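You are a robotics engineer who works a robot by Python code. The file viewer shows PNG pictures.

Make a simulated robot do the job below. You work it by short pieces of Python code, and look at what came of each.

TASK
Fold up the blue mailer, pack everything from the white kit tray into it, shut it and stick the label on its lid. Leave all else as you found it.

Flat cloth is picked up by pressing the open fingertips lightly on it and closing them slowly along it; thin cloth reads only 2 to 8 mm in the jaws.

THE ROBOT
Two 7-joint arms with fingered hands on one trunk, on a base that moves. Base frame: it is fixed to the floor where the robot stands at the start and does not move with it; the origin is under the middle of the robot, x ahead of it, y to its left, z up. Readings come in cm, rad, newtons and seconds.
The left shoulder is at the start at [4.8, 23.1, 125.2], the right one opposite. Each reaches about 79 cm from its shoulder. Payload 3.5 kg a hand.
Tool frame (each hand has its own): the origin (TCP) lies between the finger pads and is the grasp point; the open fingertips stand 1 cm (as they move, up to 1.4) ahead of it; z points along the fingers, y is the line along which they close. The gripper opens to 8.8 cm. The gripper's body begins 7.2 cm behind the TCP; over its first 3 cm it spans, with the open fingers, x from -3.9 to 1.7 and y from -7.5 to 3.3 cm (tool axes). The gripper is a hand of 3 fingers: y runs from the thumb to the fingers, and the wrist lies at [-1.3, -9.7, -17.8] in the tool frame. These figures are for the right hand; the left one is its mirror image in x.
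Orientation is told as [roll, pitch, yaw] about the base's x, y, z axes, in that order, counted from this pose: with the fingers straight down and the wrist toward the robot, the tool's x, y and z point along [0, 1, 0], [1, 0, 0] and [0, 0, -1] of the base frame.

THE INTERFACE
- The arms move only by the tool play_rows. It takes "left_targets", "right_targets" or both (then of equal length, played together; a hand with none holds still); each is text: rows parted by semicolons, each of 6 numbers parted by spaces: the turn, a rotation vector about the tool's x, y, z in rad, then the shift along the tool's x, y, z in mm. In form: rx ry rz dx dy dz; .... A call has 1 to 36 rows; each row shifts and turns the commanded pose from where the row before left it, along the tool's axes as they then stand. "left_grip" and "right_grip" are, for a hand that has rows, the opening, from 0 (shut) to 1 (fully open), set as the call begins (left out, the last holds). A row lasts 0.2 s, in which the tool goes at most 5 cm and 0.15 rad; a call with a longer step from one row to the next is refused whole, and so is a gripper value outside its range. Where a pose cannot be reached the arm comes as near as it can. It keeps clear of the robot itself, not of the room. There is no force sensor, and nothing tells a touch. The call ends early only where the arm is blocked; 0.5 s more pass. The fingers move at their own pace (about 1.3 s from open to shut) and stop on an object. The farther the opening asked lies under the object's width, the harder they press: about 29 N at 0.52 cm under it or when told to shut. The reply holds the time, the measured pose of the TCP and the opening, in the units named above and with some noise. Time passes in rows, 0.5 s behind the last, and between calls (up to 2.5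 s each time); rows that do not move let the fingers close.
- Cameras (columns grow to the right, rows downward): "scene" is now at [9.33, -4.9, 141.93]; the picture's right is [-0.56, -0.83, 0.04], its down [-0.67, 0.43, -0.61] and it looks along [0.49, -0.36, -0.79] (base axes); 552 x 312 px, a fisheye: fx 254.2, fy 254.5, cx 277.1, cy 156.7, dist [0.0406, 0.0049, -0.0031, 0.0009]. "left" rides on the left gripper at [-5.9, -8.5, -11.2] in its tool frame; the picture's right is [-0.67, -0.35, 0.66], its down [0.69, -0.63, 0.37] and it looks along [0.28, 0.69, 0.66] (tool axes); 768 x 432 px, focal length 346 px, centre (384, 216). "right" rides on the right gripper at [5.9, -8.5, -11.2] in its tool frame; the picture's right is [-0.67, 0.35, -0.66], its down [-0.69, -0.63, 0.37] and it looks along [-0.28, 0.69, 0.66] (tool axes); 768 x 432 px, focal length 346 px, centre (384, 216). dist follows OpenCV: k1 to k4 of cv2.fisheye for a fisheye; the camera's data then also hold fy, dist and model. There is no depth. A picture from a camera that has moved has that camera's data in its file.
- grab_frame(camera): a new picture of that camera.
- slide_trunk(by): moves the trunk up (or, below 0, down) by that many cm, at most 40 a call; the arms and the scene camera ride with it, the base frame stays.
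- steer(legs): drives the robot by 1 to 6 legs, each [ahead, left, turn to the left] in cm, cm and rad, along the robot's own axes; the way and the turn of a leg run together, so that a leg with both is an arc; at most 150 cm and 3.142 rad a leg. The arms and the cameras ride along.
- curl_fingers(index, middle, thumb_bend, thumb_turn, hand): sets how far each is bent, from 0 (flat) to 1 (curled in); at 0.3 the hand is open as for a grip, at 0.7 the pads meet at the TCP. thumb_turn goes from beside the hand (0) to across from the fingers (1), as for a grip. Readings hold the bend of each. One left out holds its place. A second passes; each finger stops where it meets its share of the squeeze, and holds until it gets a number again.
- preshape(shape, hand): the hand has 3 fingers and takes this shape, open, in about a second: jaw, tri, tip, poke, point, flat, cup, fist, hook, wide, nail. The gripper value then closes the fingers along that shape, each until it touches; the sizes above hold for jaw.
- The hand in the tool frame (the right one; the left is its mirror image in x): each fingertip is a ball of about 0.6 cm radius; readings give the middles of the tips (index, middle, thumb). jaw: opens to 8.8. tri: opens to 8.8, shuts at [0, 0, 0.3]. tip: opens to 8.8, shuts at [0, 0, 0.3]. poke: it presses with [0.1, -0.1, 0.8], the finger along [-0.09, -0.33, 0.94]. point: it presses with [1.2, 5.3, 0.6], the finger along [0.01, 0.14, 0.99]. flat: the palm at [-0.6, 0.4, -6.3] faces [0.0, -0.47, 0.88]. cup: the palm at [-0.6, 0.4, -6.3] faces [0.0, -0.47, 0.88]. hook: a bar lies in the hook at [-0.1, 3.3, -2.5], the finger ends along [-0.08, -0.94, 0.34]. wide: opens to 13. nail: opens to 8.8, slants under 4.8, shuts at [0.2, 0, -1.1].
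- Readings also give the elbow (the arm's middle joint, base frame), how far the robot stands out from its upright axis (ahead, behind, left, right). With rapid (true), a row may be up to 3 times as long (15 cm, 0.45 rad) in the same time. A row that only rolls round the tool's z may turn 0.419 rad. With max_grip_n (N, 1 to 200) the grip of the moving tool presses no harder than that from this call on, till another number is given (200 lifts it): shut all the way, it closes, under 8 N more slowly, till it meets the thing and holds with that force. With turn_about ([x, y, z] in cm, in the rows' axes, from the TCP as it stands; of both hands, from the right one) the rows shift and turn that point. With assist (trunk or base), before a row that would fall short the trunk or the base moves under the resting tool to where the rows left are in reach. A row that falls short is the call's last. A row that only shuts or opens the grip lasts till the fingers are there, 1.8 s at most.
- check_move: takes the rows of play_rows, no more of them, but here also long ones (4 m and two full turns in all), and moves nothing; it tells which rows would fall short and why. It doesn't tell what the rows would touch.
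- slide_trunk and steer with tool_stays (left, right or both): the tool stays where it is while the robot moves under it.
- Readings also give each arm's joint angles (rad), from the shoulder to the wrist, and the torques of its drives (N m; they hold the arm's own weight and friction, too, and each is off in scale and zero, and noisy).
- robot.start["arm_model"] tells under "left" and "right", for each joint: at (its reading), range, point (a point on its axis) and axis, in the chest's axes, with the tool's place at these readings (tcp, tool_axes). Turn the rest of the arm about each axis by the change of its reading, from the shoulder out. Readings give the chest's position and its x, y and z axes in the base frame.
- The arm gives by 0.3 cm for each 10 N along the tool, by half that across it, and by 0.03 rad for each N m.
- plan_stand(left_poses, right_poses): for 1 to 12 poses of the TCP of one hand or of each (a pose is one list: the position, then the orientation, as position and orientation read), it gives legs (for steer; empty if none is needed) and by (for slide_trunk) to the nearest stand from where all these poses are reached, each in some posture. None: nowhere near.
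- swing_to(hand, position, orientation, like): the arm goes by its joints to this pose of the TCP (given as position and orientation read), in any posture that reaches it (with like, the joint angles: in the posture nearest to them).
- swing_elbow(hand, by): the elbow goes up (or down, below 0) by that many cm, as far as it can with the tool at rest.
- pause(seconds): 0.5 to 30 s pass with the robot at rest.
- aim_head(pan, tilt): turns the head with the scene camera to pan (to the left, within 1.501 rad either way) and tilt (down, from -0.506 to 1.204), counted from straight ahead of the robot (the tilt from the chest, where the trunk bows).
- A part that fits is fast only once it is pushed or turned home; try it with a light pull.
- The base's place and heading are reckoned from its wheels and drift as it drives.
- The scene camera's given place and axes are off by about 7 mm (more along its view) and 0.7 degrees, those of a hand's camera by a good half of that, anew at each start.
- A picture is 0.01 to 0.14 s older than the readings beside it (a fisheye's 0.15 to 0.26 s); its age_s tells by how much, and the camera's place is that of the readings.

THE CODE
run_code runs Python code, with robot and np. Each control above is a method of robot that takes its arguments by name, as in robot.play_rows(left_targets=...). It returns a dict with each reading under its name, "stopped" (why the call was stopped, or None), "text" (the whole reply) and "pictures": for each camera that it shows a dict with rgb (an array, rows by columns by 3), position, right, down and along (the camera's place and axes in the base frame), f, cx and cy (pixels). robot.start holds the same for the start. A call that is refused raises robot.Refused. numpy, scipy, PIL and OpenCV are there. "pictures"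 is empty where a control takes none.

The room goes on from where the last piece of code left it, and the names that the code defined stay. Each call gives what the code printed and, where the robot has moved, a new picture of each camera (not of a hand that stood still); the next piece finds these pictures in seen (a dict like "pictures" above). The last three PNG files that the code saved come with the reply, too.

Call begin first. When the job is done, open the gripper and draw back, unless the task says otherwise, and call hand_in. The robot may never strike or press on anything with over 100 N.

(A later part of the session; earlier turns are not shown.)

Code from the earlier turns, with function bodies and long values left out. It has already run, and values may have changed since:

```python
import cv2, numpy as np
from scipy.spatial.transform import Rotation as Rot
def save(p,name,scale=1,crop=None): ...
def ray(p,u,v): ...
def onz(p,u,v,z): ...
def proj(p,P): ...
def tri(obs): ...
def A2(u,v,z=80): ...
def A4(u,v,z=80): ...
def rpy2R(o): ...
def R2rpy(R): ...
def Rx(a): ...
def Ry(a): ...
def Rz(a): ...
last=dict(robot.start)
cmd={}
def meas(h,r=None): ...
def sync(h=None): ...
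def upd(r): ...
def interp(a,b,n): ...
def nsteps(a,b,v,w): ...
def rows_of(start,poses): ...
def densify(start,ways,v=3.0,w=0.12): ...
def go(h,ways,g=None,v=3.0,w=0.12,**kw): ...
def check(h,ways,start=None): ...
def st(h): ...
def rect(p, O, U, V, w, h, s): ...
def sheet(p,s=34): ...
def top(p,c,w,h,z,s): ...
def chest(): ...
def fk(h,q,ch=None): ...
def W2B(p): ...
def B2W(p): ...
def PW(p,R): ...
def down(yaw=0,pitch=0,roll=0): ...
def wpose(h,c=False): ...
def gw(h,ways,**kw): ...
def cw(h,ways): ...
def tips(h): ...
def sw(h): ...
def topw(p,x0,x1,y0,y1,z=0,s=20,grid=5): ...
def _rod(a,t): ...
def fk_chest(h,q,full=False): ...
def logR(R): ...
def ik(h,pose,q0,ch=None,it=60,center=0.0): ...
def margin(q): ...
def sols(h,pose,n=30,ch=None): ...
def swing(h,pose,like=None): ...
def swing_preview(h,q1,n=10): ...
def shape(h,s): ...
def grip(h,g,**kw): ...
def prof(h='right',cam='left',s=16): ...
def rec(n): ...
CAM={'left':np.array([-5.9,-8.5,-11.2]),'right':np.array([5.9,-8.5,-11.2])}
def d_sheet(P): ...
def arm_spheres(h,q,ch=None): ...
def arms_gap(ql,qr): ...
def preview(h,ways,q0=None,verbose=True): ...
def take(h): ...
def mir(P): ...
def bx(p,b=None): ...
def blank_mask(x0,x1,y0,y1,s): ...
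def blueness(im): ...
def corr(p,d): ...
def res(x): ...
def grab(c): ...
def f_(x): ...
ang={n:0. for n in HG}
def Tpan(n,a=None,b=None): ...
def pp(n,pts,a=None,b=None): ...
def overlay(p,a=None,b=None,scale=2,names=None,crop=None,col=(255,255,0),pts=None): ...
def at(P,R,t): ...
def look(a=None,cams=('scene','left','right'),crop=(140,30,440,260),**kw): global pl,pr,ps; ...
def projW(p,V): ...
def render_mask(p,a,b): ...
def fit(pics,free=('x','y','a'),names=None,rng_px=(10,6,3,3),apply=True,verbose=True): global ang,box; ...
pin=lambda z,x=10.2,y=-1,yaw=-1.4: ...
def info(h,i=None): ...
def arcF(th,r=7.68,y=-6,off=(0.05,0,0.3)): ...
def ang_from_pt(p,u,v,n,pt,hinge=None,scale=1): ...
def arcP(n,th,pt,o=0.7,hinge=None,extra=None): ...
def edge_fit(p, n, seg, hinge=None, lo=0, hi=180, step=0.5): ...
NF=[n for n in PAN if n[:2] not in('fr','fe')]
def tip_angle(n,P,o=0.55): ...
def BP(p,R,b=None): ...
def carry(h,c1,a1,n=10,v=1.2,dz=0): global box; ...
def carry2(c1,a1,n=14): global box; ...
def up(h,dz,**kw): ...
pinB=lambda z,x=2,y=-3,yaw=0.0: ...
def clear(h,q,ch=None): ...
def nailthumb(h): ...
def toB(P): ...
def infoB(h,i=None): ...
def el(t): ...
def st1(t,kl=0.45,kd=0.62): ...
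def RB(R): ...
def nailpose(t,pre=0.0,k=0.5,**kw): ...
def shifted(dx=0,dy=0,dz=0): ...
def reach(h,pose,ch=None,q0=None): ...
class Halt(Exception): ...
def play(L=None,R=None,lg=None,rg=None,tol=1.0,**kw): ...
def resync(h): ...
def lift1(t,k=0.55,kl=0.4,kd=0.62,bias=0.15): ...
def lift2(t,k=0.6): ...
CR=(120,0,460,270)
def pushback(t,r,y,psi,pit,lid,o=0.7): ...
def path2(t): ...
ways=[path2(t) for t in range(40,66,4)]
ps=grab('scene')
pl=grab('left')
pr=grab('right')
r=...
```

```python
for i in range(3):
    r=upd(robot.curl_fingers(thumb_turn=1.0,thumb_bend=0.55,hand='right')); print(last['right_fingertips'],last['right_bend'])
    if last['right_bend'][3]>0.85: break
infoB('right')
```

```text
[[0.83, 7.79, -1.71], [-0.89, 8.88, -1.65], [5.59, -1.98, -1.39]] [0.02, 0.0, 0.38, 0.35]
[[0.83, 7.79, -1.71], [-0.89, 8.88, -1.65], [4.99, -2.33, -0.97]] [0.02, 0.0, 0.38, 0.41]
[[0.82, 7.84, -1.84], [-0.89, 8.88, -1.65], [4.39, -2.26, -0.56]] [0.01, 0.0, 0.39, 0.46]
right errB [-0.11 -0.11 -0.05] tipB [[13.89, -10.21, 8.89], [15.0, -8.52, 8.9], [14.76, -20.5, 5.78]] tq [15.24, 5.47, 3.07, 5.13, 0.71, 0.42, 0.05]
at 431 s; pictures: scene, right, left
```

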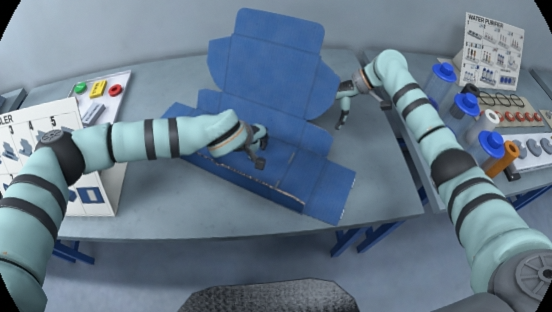

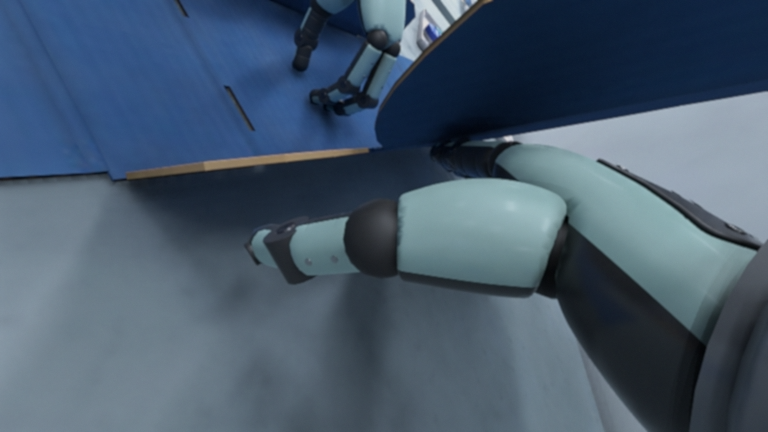

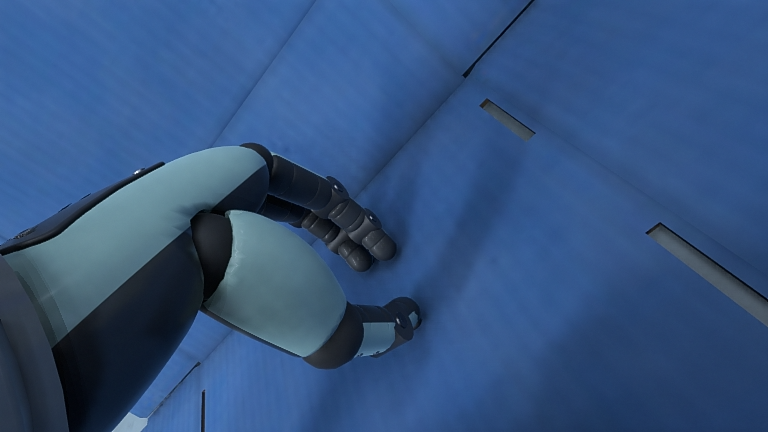

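```python
infoB('left'); print(last['left_bend'])
gw('right',[path2(t) for t in range(68,93,4)],v=1.0,w=0.06); infoB('right')
ang.update(back=90,lid=0); ps=grab('scene');pl=grab('left');pr=grab('right'); fit([ps,pl,pr],free=('x','y','a','back','lid'),names=NF,rng_px=(14,10,6,3))
save(overlay(ps,scale=4,crop=CR),'b.png')
def path3(t,y=-9.0,r=6.8): return pushback(t,r,y,2.0,np.interp(t,[50,130],[-0.2,0.0]),0)
gw('right',[path3(t) for t in range(88,47,-8)],v=1.0,w=0.06); infoB('right')
up('left',2.5,v=1.5,g=0.05)
ang.update(back=52,lid=-2); ps=grab('scene');pl=grab('left');pr=grab('right'); fit([ps,pl,pr],free=('x','y','a','back','lid'),names=NF,rng_px=(14,10,6,3))
gw('left',BP([-3.1,-4.5,3.2],down(0,-0.12)),v=1.5); gw('left',BP([-3.1,-4.5,0.75],down(0,-0.12)),v=0.6); infoB('left')
look(crop=CR,cams=('scene','right'))
```

```text
left errB [ 0.07 -0.04  0.39] tipB [[3.3, -4.86, 0.95], [3.83, -3.44, 1.06], [0.21, -4.33, 1.17]] tq [7.53, 2.19, 2.31, 0.66, 0.11, 0.31, 0.04]
[0.62, 0.57, 0.58, 1.0]
right errB [ 0.    0.03 -0.08] tipB [[9.41, -9.53, 6.63], [10.41, -7.97, 6.63], [14.44, -18.94, 3.22]] tq [13.34, 4.87, 2.46, 4.61, 0.77, -0.06, -0.09]
fit [21.22  0.51] -0.5512 {'back': np.float64(88.3), 'lid': np.float64(-0.9)} n 280 med 0.33
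right errB [-0.09  0.27  0.44] tipB [[13.65, -8.79, 4.82], [14.8, -7.17, 4.84], [18.64, -18.32, 0.55]] tq [9.18, 6.9, 0.72, 1.02, -1.03, -0.5, -0.01]
fit [21.23  0.58] -0.5558 {'back': np.float64(49.6), 'lid': np.float64(-0.3)} n 262 med 0.33
left W [18.05 -2.87  3.2 ] rpy [-0.005 -0.068 -0.555] err [ 1.82 -1.27  0.  ] ang 0.052 w 0.3 bend [0.67, 0.68, 0.69, 1.0] q [ 1.42  0.67 -1.63  1.82 -2.86  1.02 -2.06]
Traceback (most recent call last):
  File "code74", line 10, in <module>
    gw('left',BP([-3.1,-4.5,3.2],down(0,-0.12)),v=1.5); gw('left',BP([-3.1,-4.5,0.75],down(0,-0.12)),v=0.6); infoB('left')
    ~~^^^^^^^^^^^^^^^^^^^^^^^^^^^^^^^^^^^^^^^^^^^^^^^^
  File "code15", line 12, in gw
    return go(h,[PW(*a) for a in ways],**kw)
  File "code6", line 60, in go
    return play(L=P,lg=g,**kw) if h=='left' else play(R=P,rg=g,**kw)
           ~~~~^^^^^^^^^^^^^^^
  File "code64", line 28, in play
    if e>tol or ea>0.09*tol: sw(h); raise Halt('%s off by %.2f cm %.3f rad'%(h,e,ea))
                                    ^^^^^^^^^^^^^^^^^^^^^^^^^^^^^^^^^^^^^^^^^^^^^^^^^
Halt: left off by 2.22 cm 0.052 rad
at 438 s; pictures: scene, right, left, b.png
```

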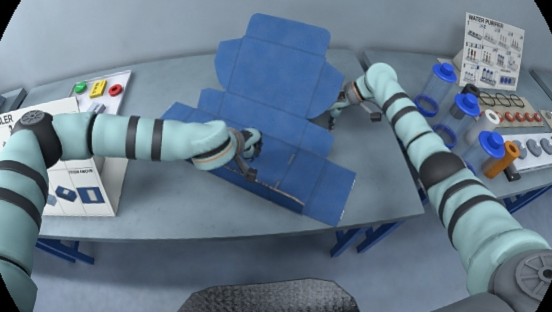

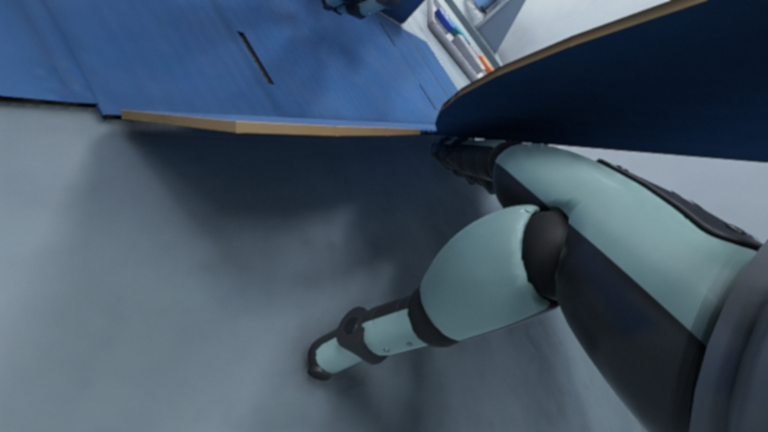

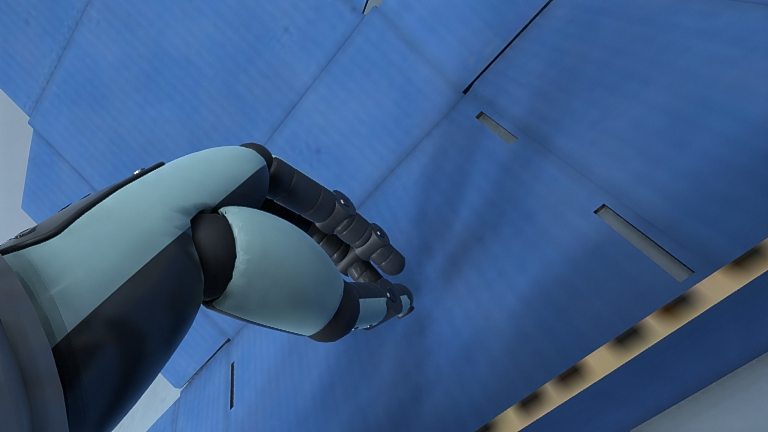

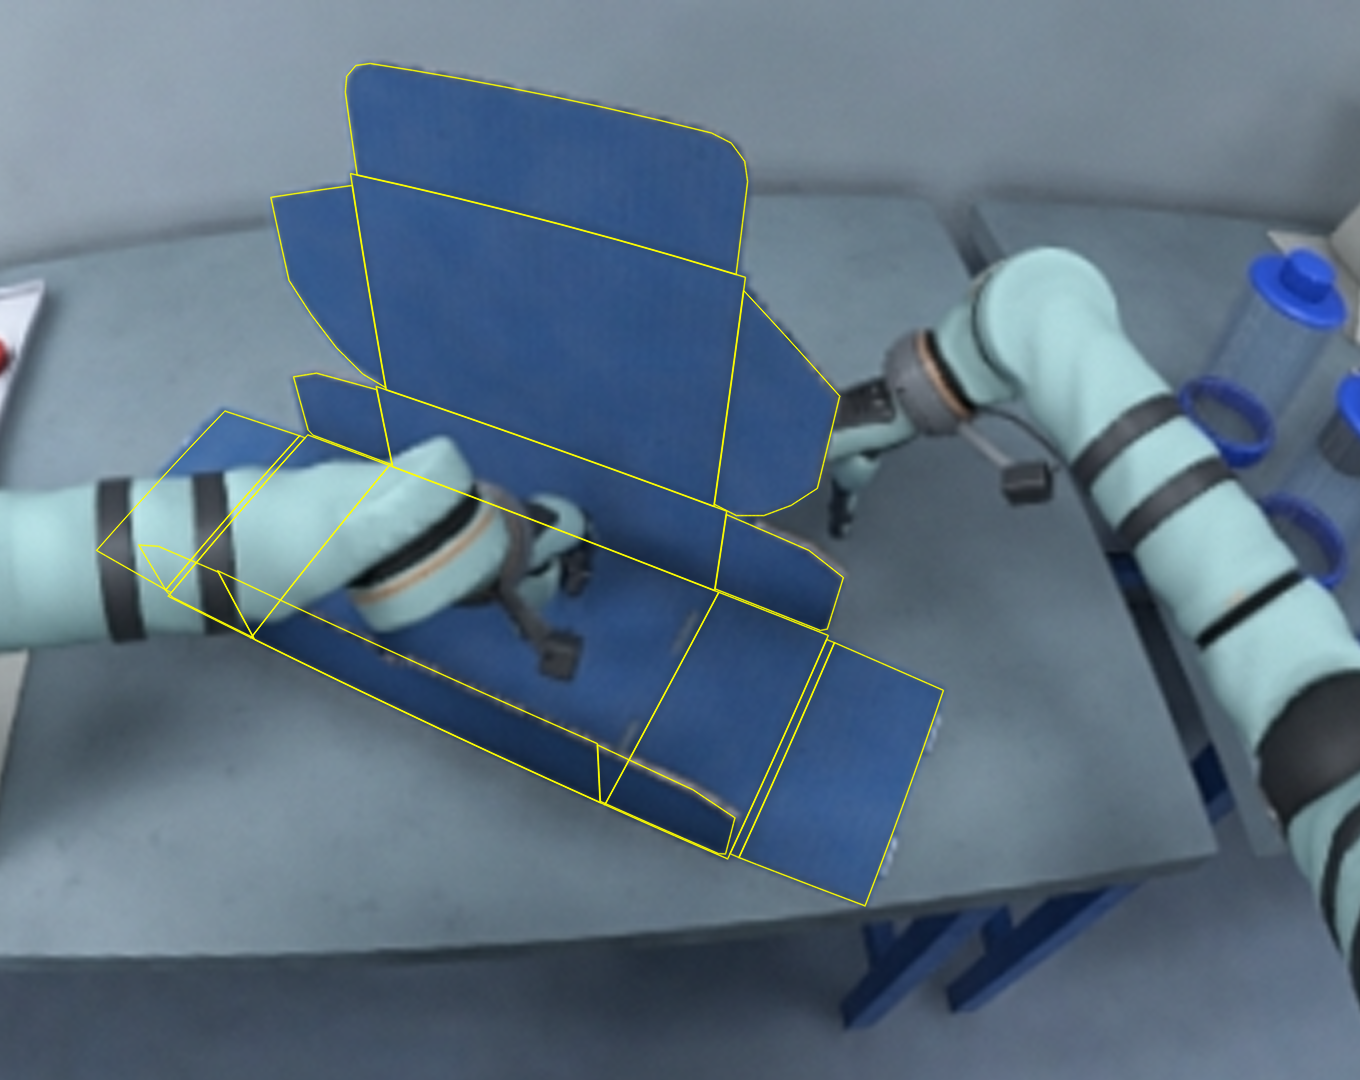

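```python
print([k for k in last if k not in robot.start]); print(last['text'][-300:])
up('right',0.8,v=0.5); infoB('right')
resync('left'); up('left',11,v=2); sw('left')
for pose in [BP([-3.1,-4.5,1],down(0,-0.12)),([10,10,18],down(-0.5)),([15,14,5],down(-1.57)),([15,14,5],down(0))]:
    print(np.round(pose[0]))
    for o in sols('left',PW(*pose),n=24): print('  ',o[0].round(2),round(o[1],2),o[2].round(0),{k:float(v) for k,v in clear('left',o[0]).items()})
```

```text
["left joints allow a turn about the tool's z of", "right joints allow a turn about the tool's z of", 'taken', 'right hand out of reach, approached as far as the arm can', 'stopped in row 15 (right hand)', 'left hand out of reach, approached as far as the arm can']
[0.524, 0.0]
trunk travel left (down, up): [-23.9, 21.5]
robot x, y, heading: [23.86, -50.6, 0.278]
stands out: [63.8, 26.2, 39.4, 40.8]
chest position: [24.21, -49.96, 116.33]
chest axes: [[0.9541, 0.2718, -0.1258], [-0.274, 0.9617, -0.0004], [0.1209, 0.0348, 0.9921]]
head pan, tilt: [-0.098, 0.85]
right errB [-0.08 -0.02  0.1 ] tipB [[13.52, -9.17, 5.52], [14.91, -7.5, 5.39], [19.62, -18.78, 0.96]] tq [15.32, 5.83, 2.77, 4.18, 0.42, 0.24, 0.01]
left W [17.97 -2.61 13.96] rpy [-0.007 -0.064 -0.554] err [-0.05  0.23  0.03] ang 0.0 w 0.3 bend [0.67, 0.68, 0.69, 1.0] q [ 1.64  0.8  -1.56  1.98 -2.61  1.11 -2.15]
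[16. -2.  1.]
   [ 0.9   0.62 -1.14  1.87  0.7  -1.24  1.27] 0.64 [-2. 33. 19.] {'sheet': 9.8, 'table': 5.9, 'jars': 51.9, 'wall': 52.0}
   [ 0.3  -0.14 -0.3   1.84  2.73  1.53  2.52] 0.13 [-18.  15.   7.] {'sheet': 22.5, 'table': 5.9, 'jars': 51.9, 'wall': 52.0}
[10 10 18]
   [ 0.9   0.99 -0.65  2.4   1.49 -1.81  1.42] 0.12 [-5. 42. 27.] {'sheet': 15.5, 'table': 20.9, 'jars': 63.2, 'wall': 57.5}
   [ 1.66  1.29 -1.55  2.42 -2.51  1.15 -2.21] 0.09 [-4. 43. 44.] {'sheet': 20.0, 'table': 22.8, 'jars': 63.2, 'wall': 57.5}
   [-1.11  2.54  1.2   2.27  1.24 -0.86  1.52] 0.03 [-7. 40. 49.] {'sheet': 21.2, 'table': 22.8, 'jars': 63.2, 'wall': 57.5}
   [-1.07  2.55  1.16  2.27 -2.35  0.83 -2.05] 0.02 [-7. 39. 50.] {'sheet': 21.2, 'table': 22.8, 'jars': 63.2, 'wall': 57.5}
[15 14  5]
   [ 0.77  0.91 -0.7   1.71  1.99 -1.43 -0.49] 0.8 [-6. 41. 22.] {'sheet': 3.5, 'table': 9.8, 'jars': 66.3, 'wall': 49.2}
   [ 1.2   1.13 -1.38  1.73 -1.4   0.91  1.89] 0.78 [-3. 43. 33.] {'sheet': 3.5, 'table': 9.8, 'jars': 66.3, 'wall': 49.2}
   [0.57 0.08 0.21 1.7  2.67 2.79 0.67] 0.08 [-9. 22. 10.] {'sheet': 4.2, 'table': 7.4, 'jars': 66.3, 'wall': 49.2}
   [ 1.9  -0.33  2.41  1.71  1.29  2.05 -0.23] 0.07 [ 1.  3. 36.] {'sheet': 4.2, 'table': 9.8, 'jars': 55.7, 'wall': 49.2}
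   [ 1.95  0.88 -2.5   1.71 -2.67 -0.53 -1.99] 0.07 [ 3. 33. 47.] {'sheet': 4.2, 'table': 9.8, 'jars': 66.3, 'wall': 49.2}
[15 14  5]
   [ 0.7   0.87 -0.84  2.15  0.96 -1.76  1.71] 0.37 [-8. 41. 20.] {'sheet': 12.1, 'table': 9.8, 'jars': 61.6, 'wall': 52.3}
   [ 0.28 -0.06 -0.09  2.12  2.34  1.99  2.59] 0.34 [-18.  19.   7.] {'sheet': 15.6, 'table': 9.8, 'jars': 61.6, 'wall': 52.3}
at 443 s; pictures: scene, right, left
```

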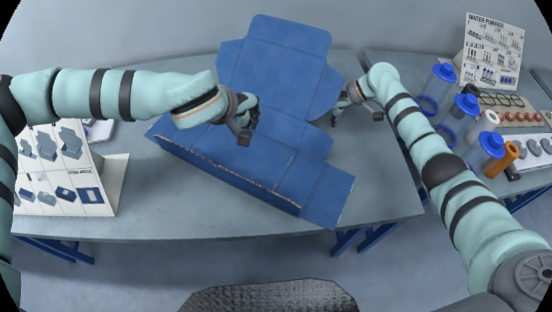

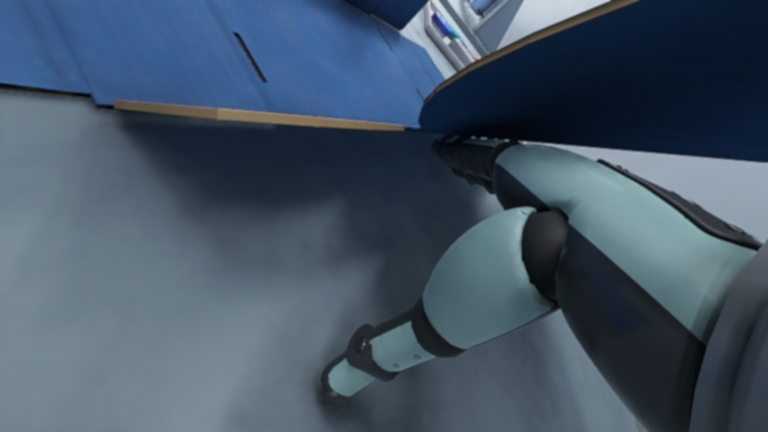

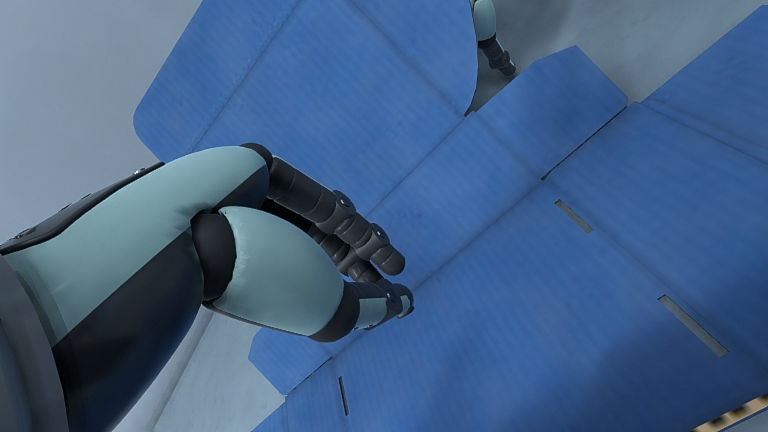

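```python
_old=robot.play_rows
def play(L=None,R=None,lg=None,rg=None,tol=1.0,**kw):
    n=max(len(L or []),len(R or []))
    if L: L=L+[L[-1]]*(n-len(L))
    if R: R=R+[R[-1]]*(n-len(R))
    for i in range(0,n,36):
        a=dict(kw)
        if L:
            a['left_targets']=rows_of(cmd['left'],L[i:i+36])
            if lg is not None and i==0: a['left_grip']=lg
        if R:
            a['right_targets']=rows_of(cmd['right'],R[i:i+36])
            if rg is not None and i==0: a['right_grip']=rg
        r=upd(robot.play_rows(**a))
        if L: cmd['left']=L[i:i+36][-1]
        if R: cmd['right']=R[i:i+36][-1]
        odd=[l for l in r['text'].split('\n') if l.strip() and l.split(':')[0] not in robot.start and 'joints allow' not in l and not l.startswith('taken')]
        if r['stopped'] or odd:
            upd(robot.pause(seconds=0.5))
            if L: sync('left')
            if R: sync('right')
            raise Halt(str(r['stopped'])+str(odd))
        for h,X in(('left',L),('right',R)):
            if X:
                p,Q=meas(h); e=np.linalg.norm(p-cmd[h][0]); ea=Rot.from_matrix(Q.T@cmd[h][1]).magnitude()
                if e>tol or ea>0.09*tol: sw(h); raise Halt('%s off by %.2f cm %.3f rad'%(h,e,ea))
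    return r
tgt=([12,6,26],down(-0.6))
gw('left',tgt); sw('left')
q1,ep,er,_=ik('left',PW(*tgt),[1.3,1.0,-1.0,2.0,1.5,-1.6,1.3],it=80); print(q1,ep,margin(q1))
q0=np.array(last['left_joint angles'])
for t in np.linspace(0,1,11):
    q=q0+(q1-q0)*t; P,Q,pts,_=fk('left',q); print(round(t,1),B2W(P).round(0),B2W(P+Q@CAM['left']).round(0),{k:float(v) for k,v in clear('left',q).items()})
```

```text
left W [11.75  6.03 26.17] rpy [ 0.003 -0.008 -0.597] err [-0.25  0.03  0.17] ang 0.009 w 0.3 bend [0.67, 0.68, 0.69, 1.0] q [ 1.86  1.23 -1.45  2.29 -2.15  1.17 -2.43]
[ 1.399  1.074 -0.901  2.26   1.712 -1.613  1.38 ] 0.00014626656564183473 0.25373901433225354
0.0 [12.  6. 26.] [ 1.  6. 37.] {'sheet': 23.2, 'table': 31.1, 'jars': 61.0, 'wall': 55.9}
0.1 [ 6. -0. 28.] [ 1.  4. 42.] {'sheet': 22.9, 'table': 31.6, 'jars': 57.9, 'wall': 58.8}
0.2 [ 3. -5. 33.] [ 3.  3. 46.] {'sheet': 22.4, 'table': 33.3, 'jars': 55.9, 'wall': 61.0}
0.3 [ 3. -8. 40.] [ 7.  4. 49.] {'sheet': 21.9, 'table': 35.7, 'jars': 54.9, 'wall': 61.3}
0.4 [ 6. -8. 45.] [11.  6. 47.] {'sheet': 21.4, 'table': 36.8, 'jars': 55.0, 'wall': 57.2}
0.5 [12. -7. 48.] [13.  8. 44.] {'sheet': 20.8, 'table': 36.1, 'jars': 55.6, 'wall': 55.1}
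0.6 [17. -4. 46.] [12.  9. 39.] {'sheet': 20.0, 'table': 35.5, 'jars': 56.6, 'wall': 56.0}
0.7 [20. -1. 41.] [ 9.  9. 36.] {'sheet': 19.2, 'table': 33.4, 'jars': 57.5, 'wall': 56.0}
0.8 [20.  2. 35.] [ 6.  8. 35.] {'sheet': 18.6, 'table': 32.5, 'jars': 58.3, 'wall': 54.3}
0.9 [17.  4. 30.] [ 3.  7. 36.] {'sheet': 17.9, 'table': 32.9, 'jars': 59.2, 'wall': 54.1}
1.0 [12.  6. 26.] [ 2.  6. 37.] {'sheet': 17.3, 'table': 30.8, 'jars': 60.5, 'wall': 55.6}
at 444 s; pictures: scene, left
```

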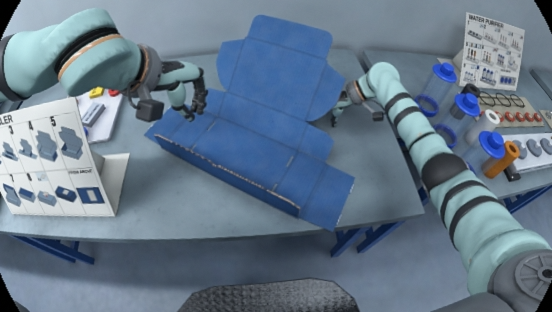

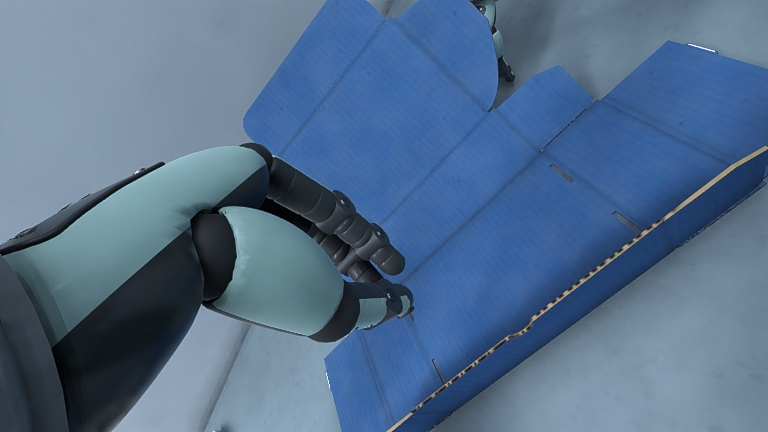

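```python
try:
    r=swing('left',tgt,q1); sw('left')
except robot.Refused as e: print('refused',e)
ps=grab('scene');pl=grab('left');pr=grab('right'); fit([ps,pl,pr],free=('x','y','a','back','lid'),names=NF,rng_px=(14,10,6,3))
ways=[BP([-2.5,-4.5,14],down(0,-0.12)),BP([-3.1,-4.5,3.2],down(0,-0.12))]
preview('left',ways); print(cw('left',ways))
```

```text
left W [12.06  5.95 26.07] rpy [ 0.001 -0.002 -0.6  ] err [ 0.06 -0.05  0.07] ang 0.002 w 0.3 bend [0.67, 0.68, 0.69, 1.0] q [ 1.42  1.1  -0.92  2.27  1.72 -1.59  1.38]
fit [20.4   1.37] -0.6242 {'back': np.float64(44.7), 'lid': np.float64(0.4)} n 528 med 0.44
left preview {'sheet': 10.3, 'table': 8.1, 'jars': 52.6, 'wall': 52.5} gap 19.7 ikerr 0.0 margin 0.27 q [ 0.95  0.71 -1.15  1.97  0.78 -1.22  1.24]
every row is in reach
left fingertips at the last pose, as now bent (base frame): [[67.3, -36.3, 82.9], [67.8, -35.0, 83.0], [65.9, -35.3, 82.8]]
at 448 s; pictures: scene
```

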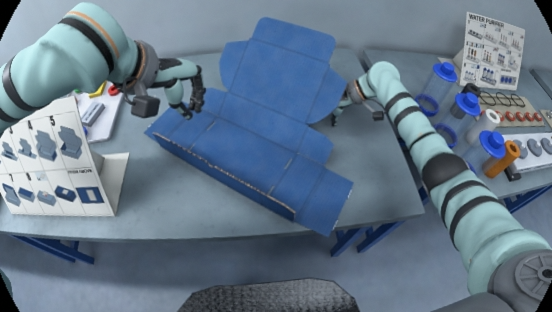

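```python
gw('left',ways,v=2.5); ps=grab('scene');pl=grab('left');pr=grab('right'); fit([ps,pl,pr],free=('x','y','a','back','lid'),names=NF)
gw('left',BP([-3.1,-4.5,0.75],down(0,-0.12)),v=0.6); infoB('left')
def path3(t,y=-9.0,r=6.8): return pushback(t,r,y,2.0,np.interp(t,[50,130],[-0.08,0.05]),0)
ways=[path3(t) for t in range(52,117,4)]
preview('right',ways)
gw('right',ways,v=1.0,w=0.06); infoB('right'); infoB('left')
ang.update(back=113,lid=2); ps=grab('scene');pl=grab('left');pr=grab('right'); fit([ps,pl,pr],free=('x','y','a','back','lid'),names=NF,rng_px=(14,10,6,3))
look(crop=CR,cams=('scene','right'))
```

```text
fit [20.54  1.52] -0.6264 {'back': np.float64(45.2), 'lid': np.float64(0.0)} n 432 med 0.44
left errB [-0.11  0.08  0.64] tipB [[-2.35, -4.94, 1.16], [-2.35, -3.55, 1.16], [-3.91, -4.46, 1.05]] tq [6.68, 2.68, 1.68, 0.43, 0.11, -0.17, -0.01]
right preview {'sheet': 47.5, 'table': 7.3, 'jars': 10.3, 'wall': 41.0} gap 11.9 ikerr 0.01 margin 0.93 q [ 0.74  0.67 -0.48  1.59  1.77 -1.61 -0.27]
right errB [-0.33 -0.01  0.12] tipB [[6.23, -9.04, 6.42], [7.25, -7.55, 6.27], [12.15, -19.49, 4.71]] tq [11.49, 4.22, 3.12, 4.7, 0.74, 0.2, -0.06]
left errB [0.12 0.13 0.64] tipB [[-2.11, -4.88, 1.16], [-2.12, -3.49, 1.16], [-3.87, -4.27, 1.13]] tq [5.4, 2.19, -0.13, 0.67, 0.53, -0.21, 0.0]
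fit [20.47  1.36] -0.6218 {'back': np.float64(113.8), 'lid': np.float64(-1.4)} n 293 med 0.48
at 457 s; pictures: scene, right, left, a.png, c.png
```

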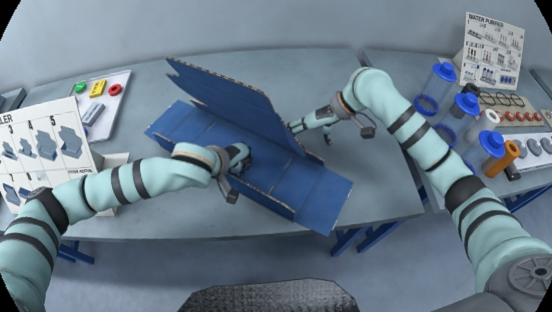

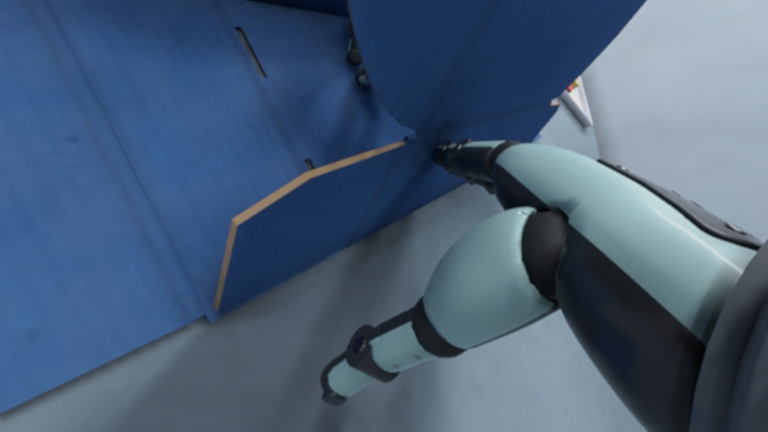

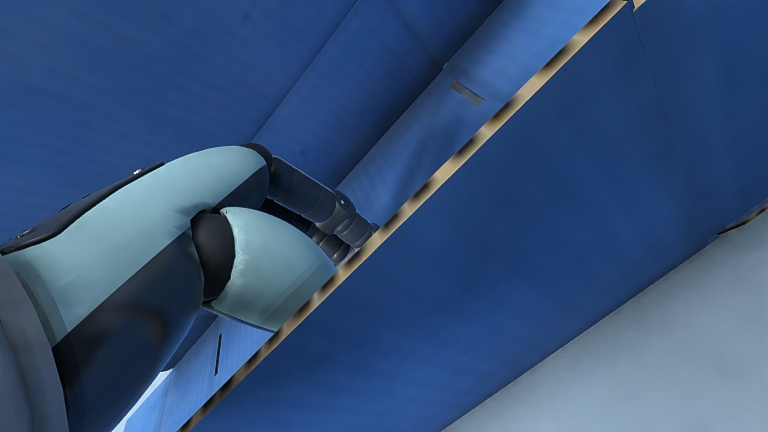

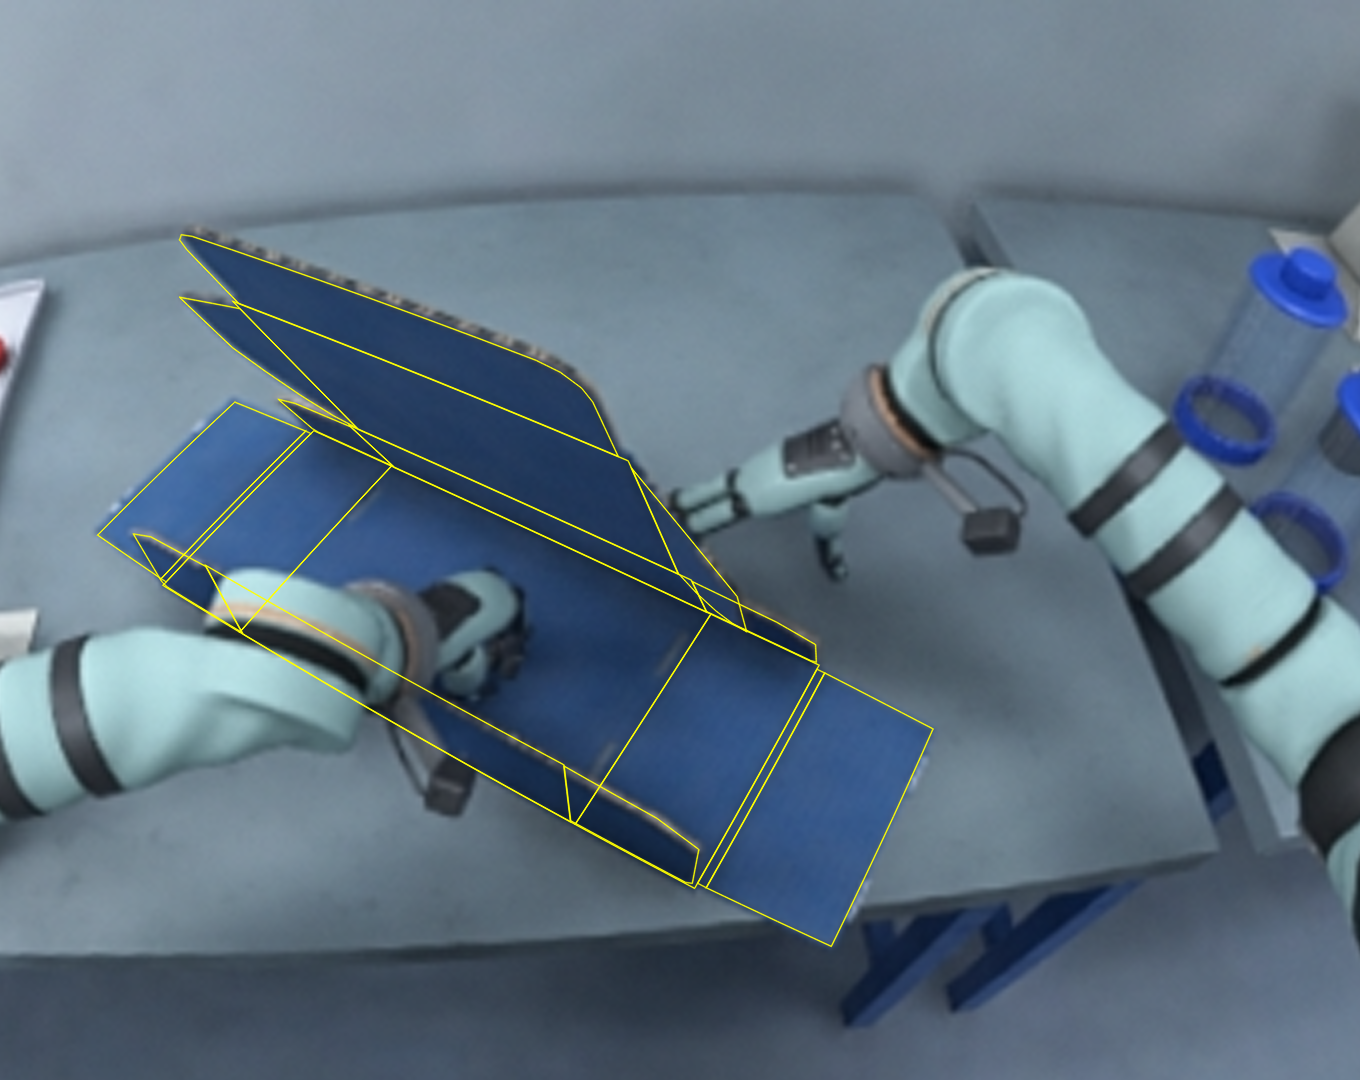

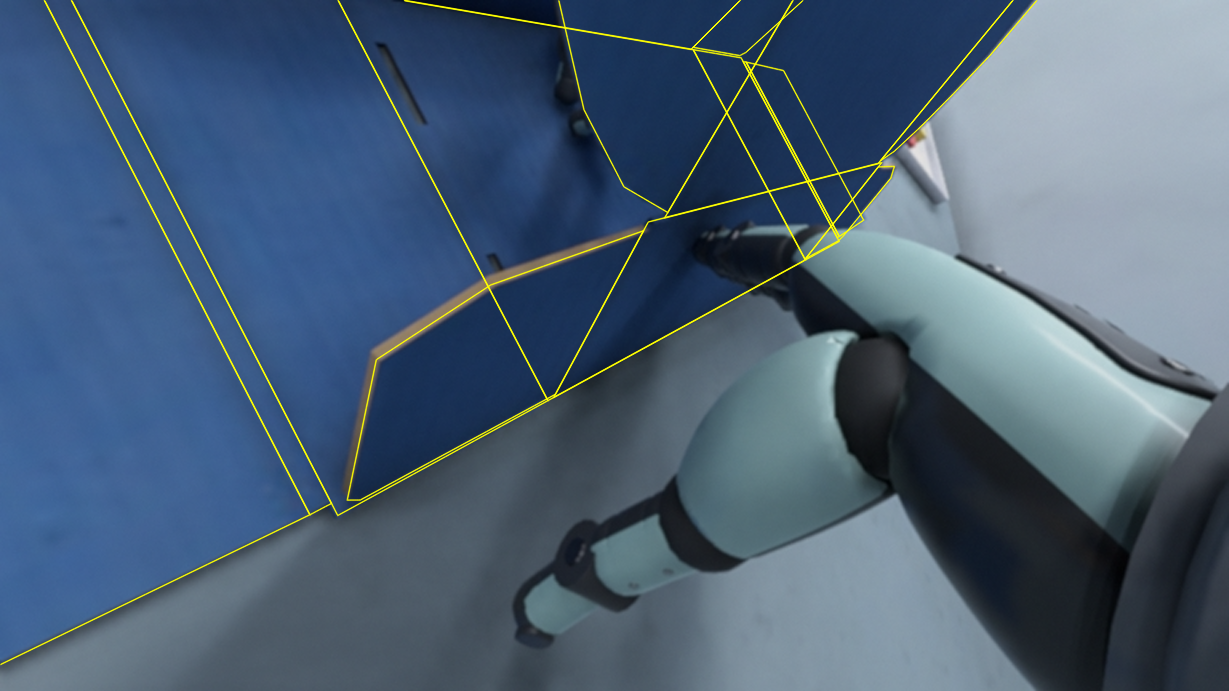

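```python
def grab3():
    global ps,pl,pr
    ps=grab('scene');pl=grab('left');pr=grab('right'); return [ps,pl,pr]
gw('right',[path3(t) for t in (119,123,127,130)],v=0.7,w=0.06); infoB('right',0)
ang.update(back=128,lid=0); fit(grab3(),free=('x','y','a','back','lid'),names=NF,rng_px=(10,6,3))
save(overlay(pr,scale=1.5),'b.png')
gw('right',[path3(t) for t in range(126,70,-6)],v=1.0,w=0.06)
ang.update(back=87,lid=0); fit(grab3(),free=('x','y','a','back','lid'),names=NF,rng_px=(14,10,6,3))
look(crop=CR,cams=('scene','right'))
```

```text
right errB [-0.12 -0.13  0.17] tipB [4.96, -9.18, 5.8] tq [11.32, 4.42, 2.62, 4.51, 0.58, 0.09, -0.05]
fit [20.51  1.34] -0.6263 {'back': np.float64(123.7), 'lid': np.float64(-180.4)} n 486 med 0.14
fit [20.5   1.35] -0.6231 {'back': np.float64(80.5), 'lid': np.float64(-1.6)} n 314 med 0.43
at 460 s; pictures: scene, right, b.png, a.png, c.png
```

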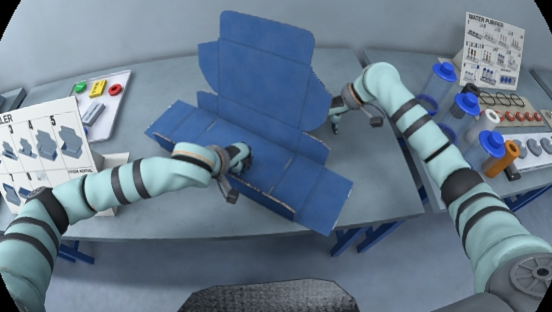

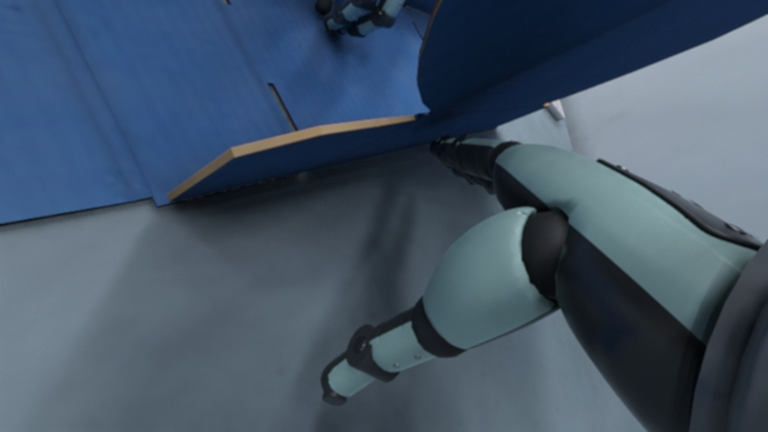

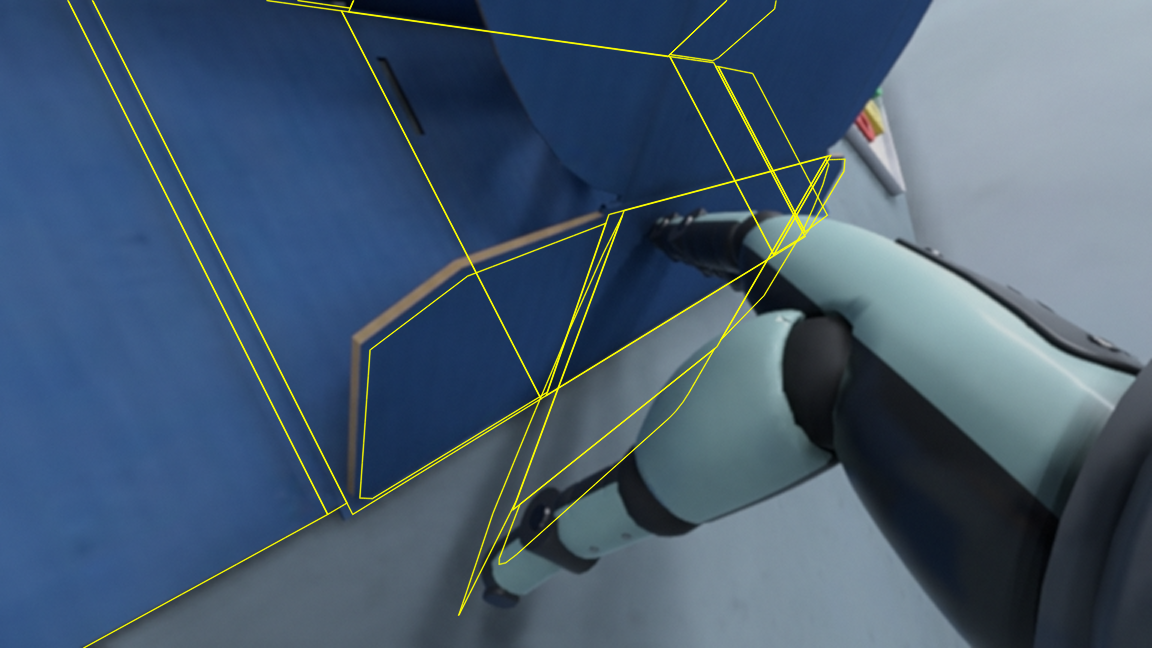

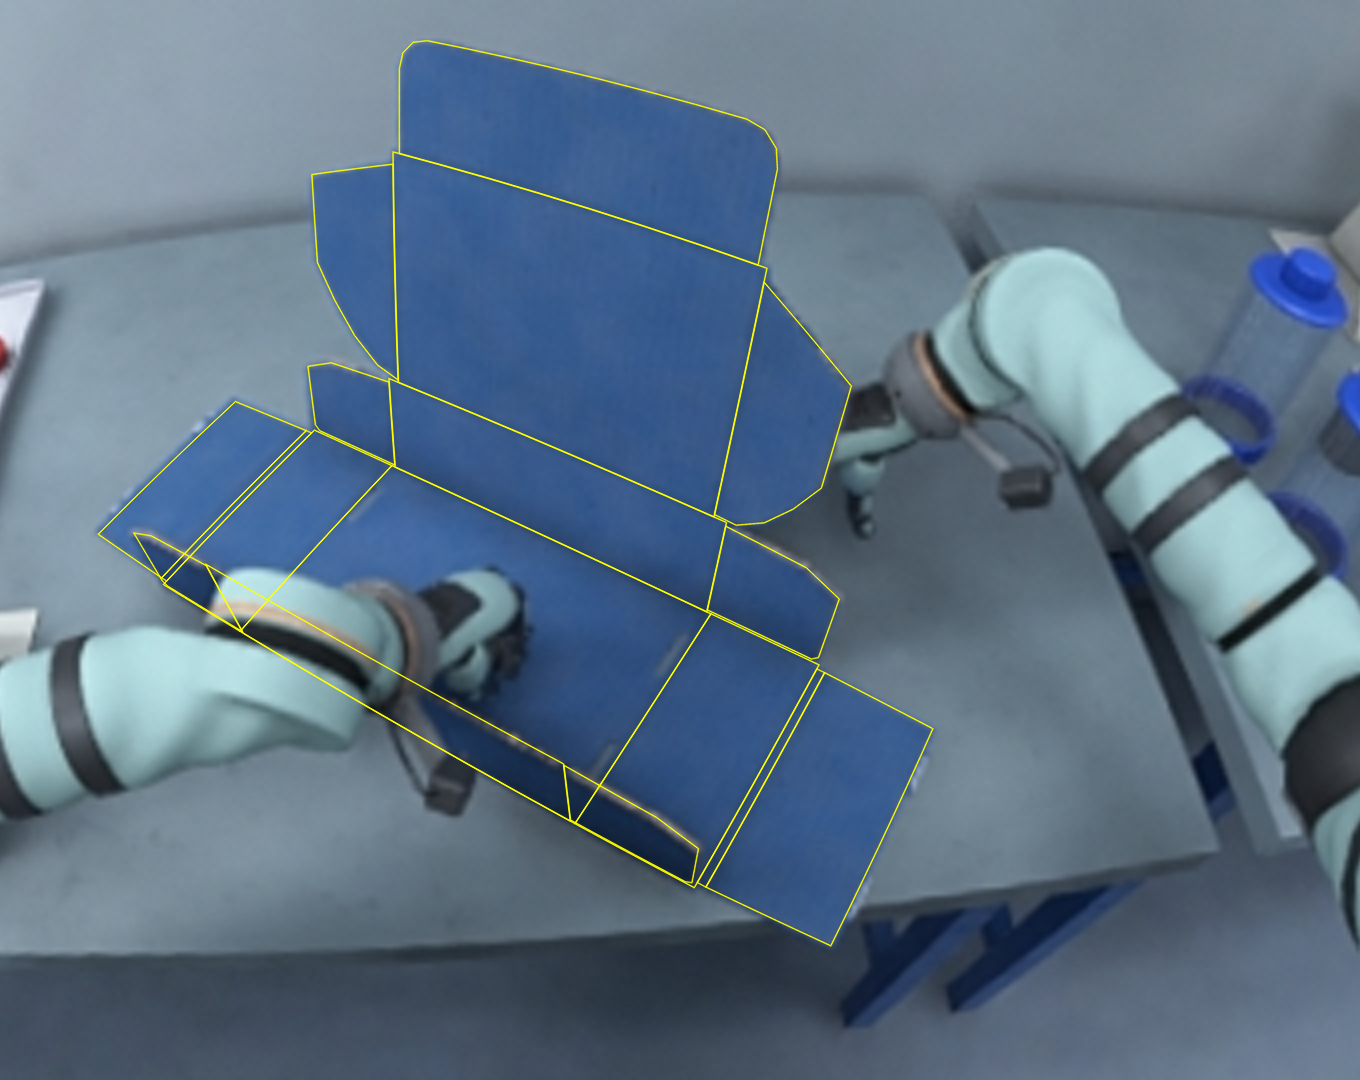

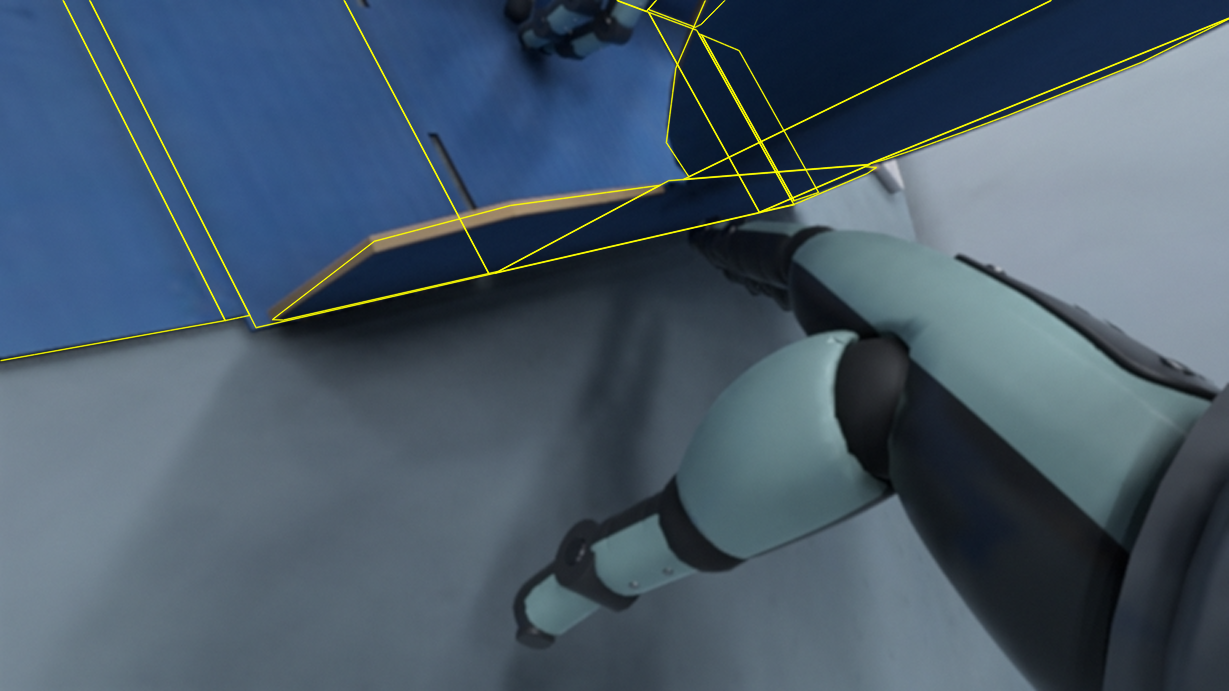

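```python
gw('right',[path3(t) for t in list(range(80,131,6))+[134,137,139.5]],v=0.9,w=0.06); infoB('right',0); infoB('left')
ang.update(back=136,lid=0); pr=grab('right'); save(overlay(pr,scale=1.5),'b.png')
gw('right',[path3(t) for t in range(134,70,-6)],v=1.0,w=0.06)
ang.update(back=89,lid=0); fit(grab3(),free=('x','y','a','back','lid'),names=NF,rng_px=(14,10,6,3))
look(crop=CR,cams=('scene','right'))
```

```text
right errB [-0.08 -0.21  0.18] tipB [4.2, -9.23, 5.3] tq [9.74, 3.22, 2.23, 4.29, 0.68, 0.15, -0.08]
left errB [0.12 0.11 0.68] tipB [[-2.2, -4.75, 1.2], [-2.2, -3.36, 1.2], [-3.95, -4.22, 1.0]] tq [4.9, 2.25, -0.33, 0.18, 0.61, -0.19, -0.01]
fit [20.34  1.44] -0.6226 {'back': np.float64(93.7), 'lid': np.float64(-0.2)} n 351 med 0.56
at 467 s; pictures: scene, b.png, a.png, c.png
```

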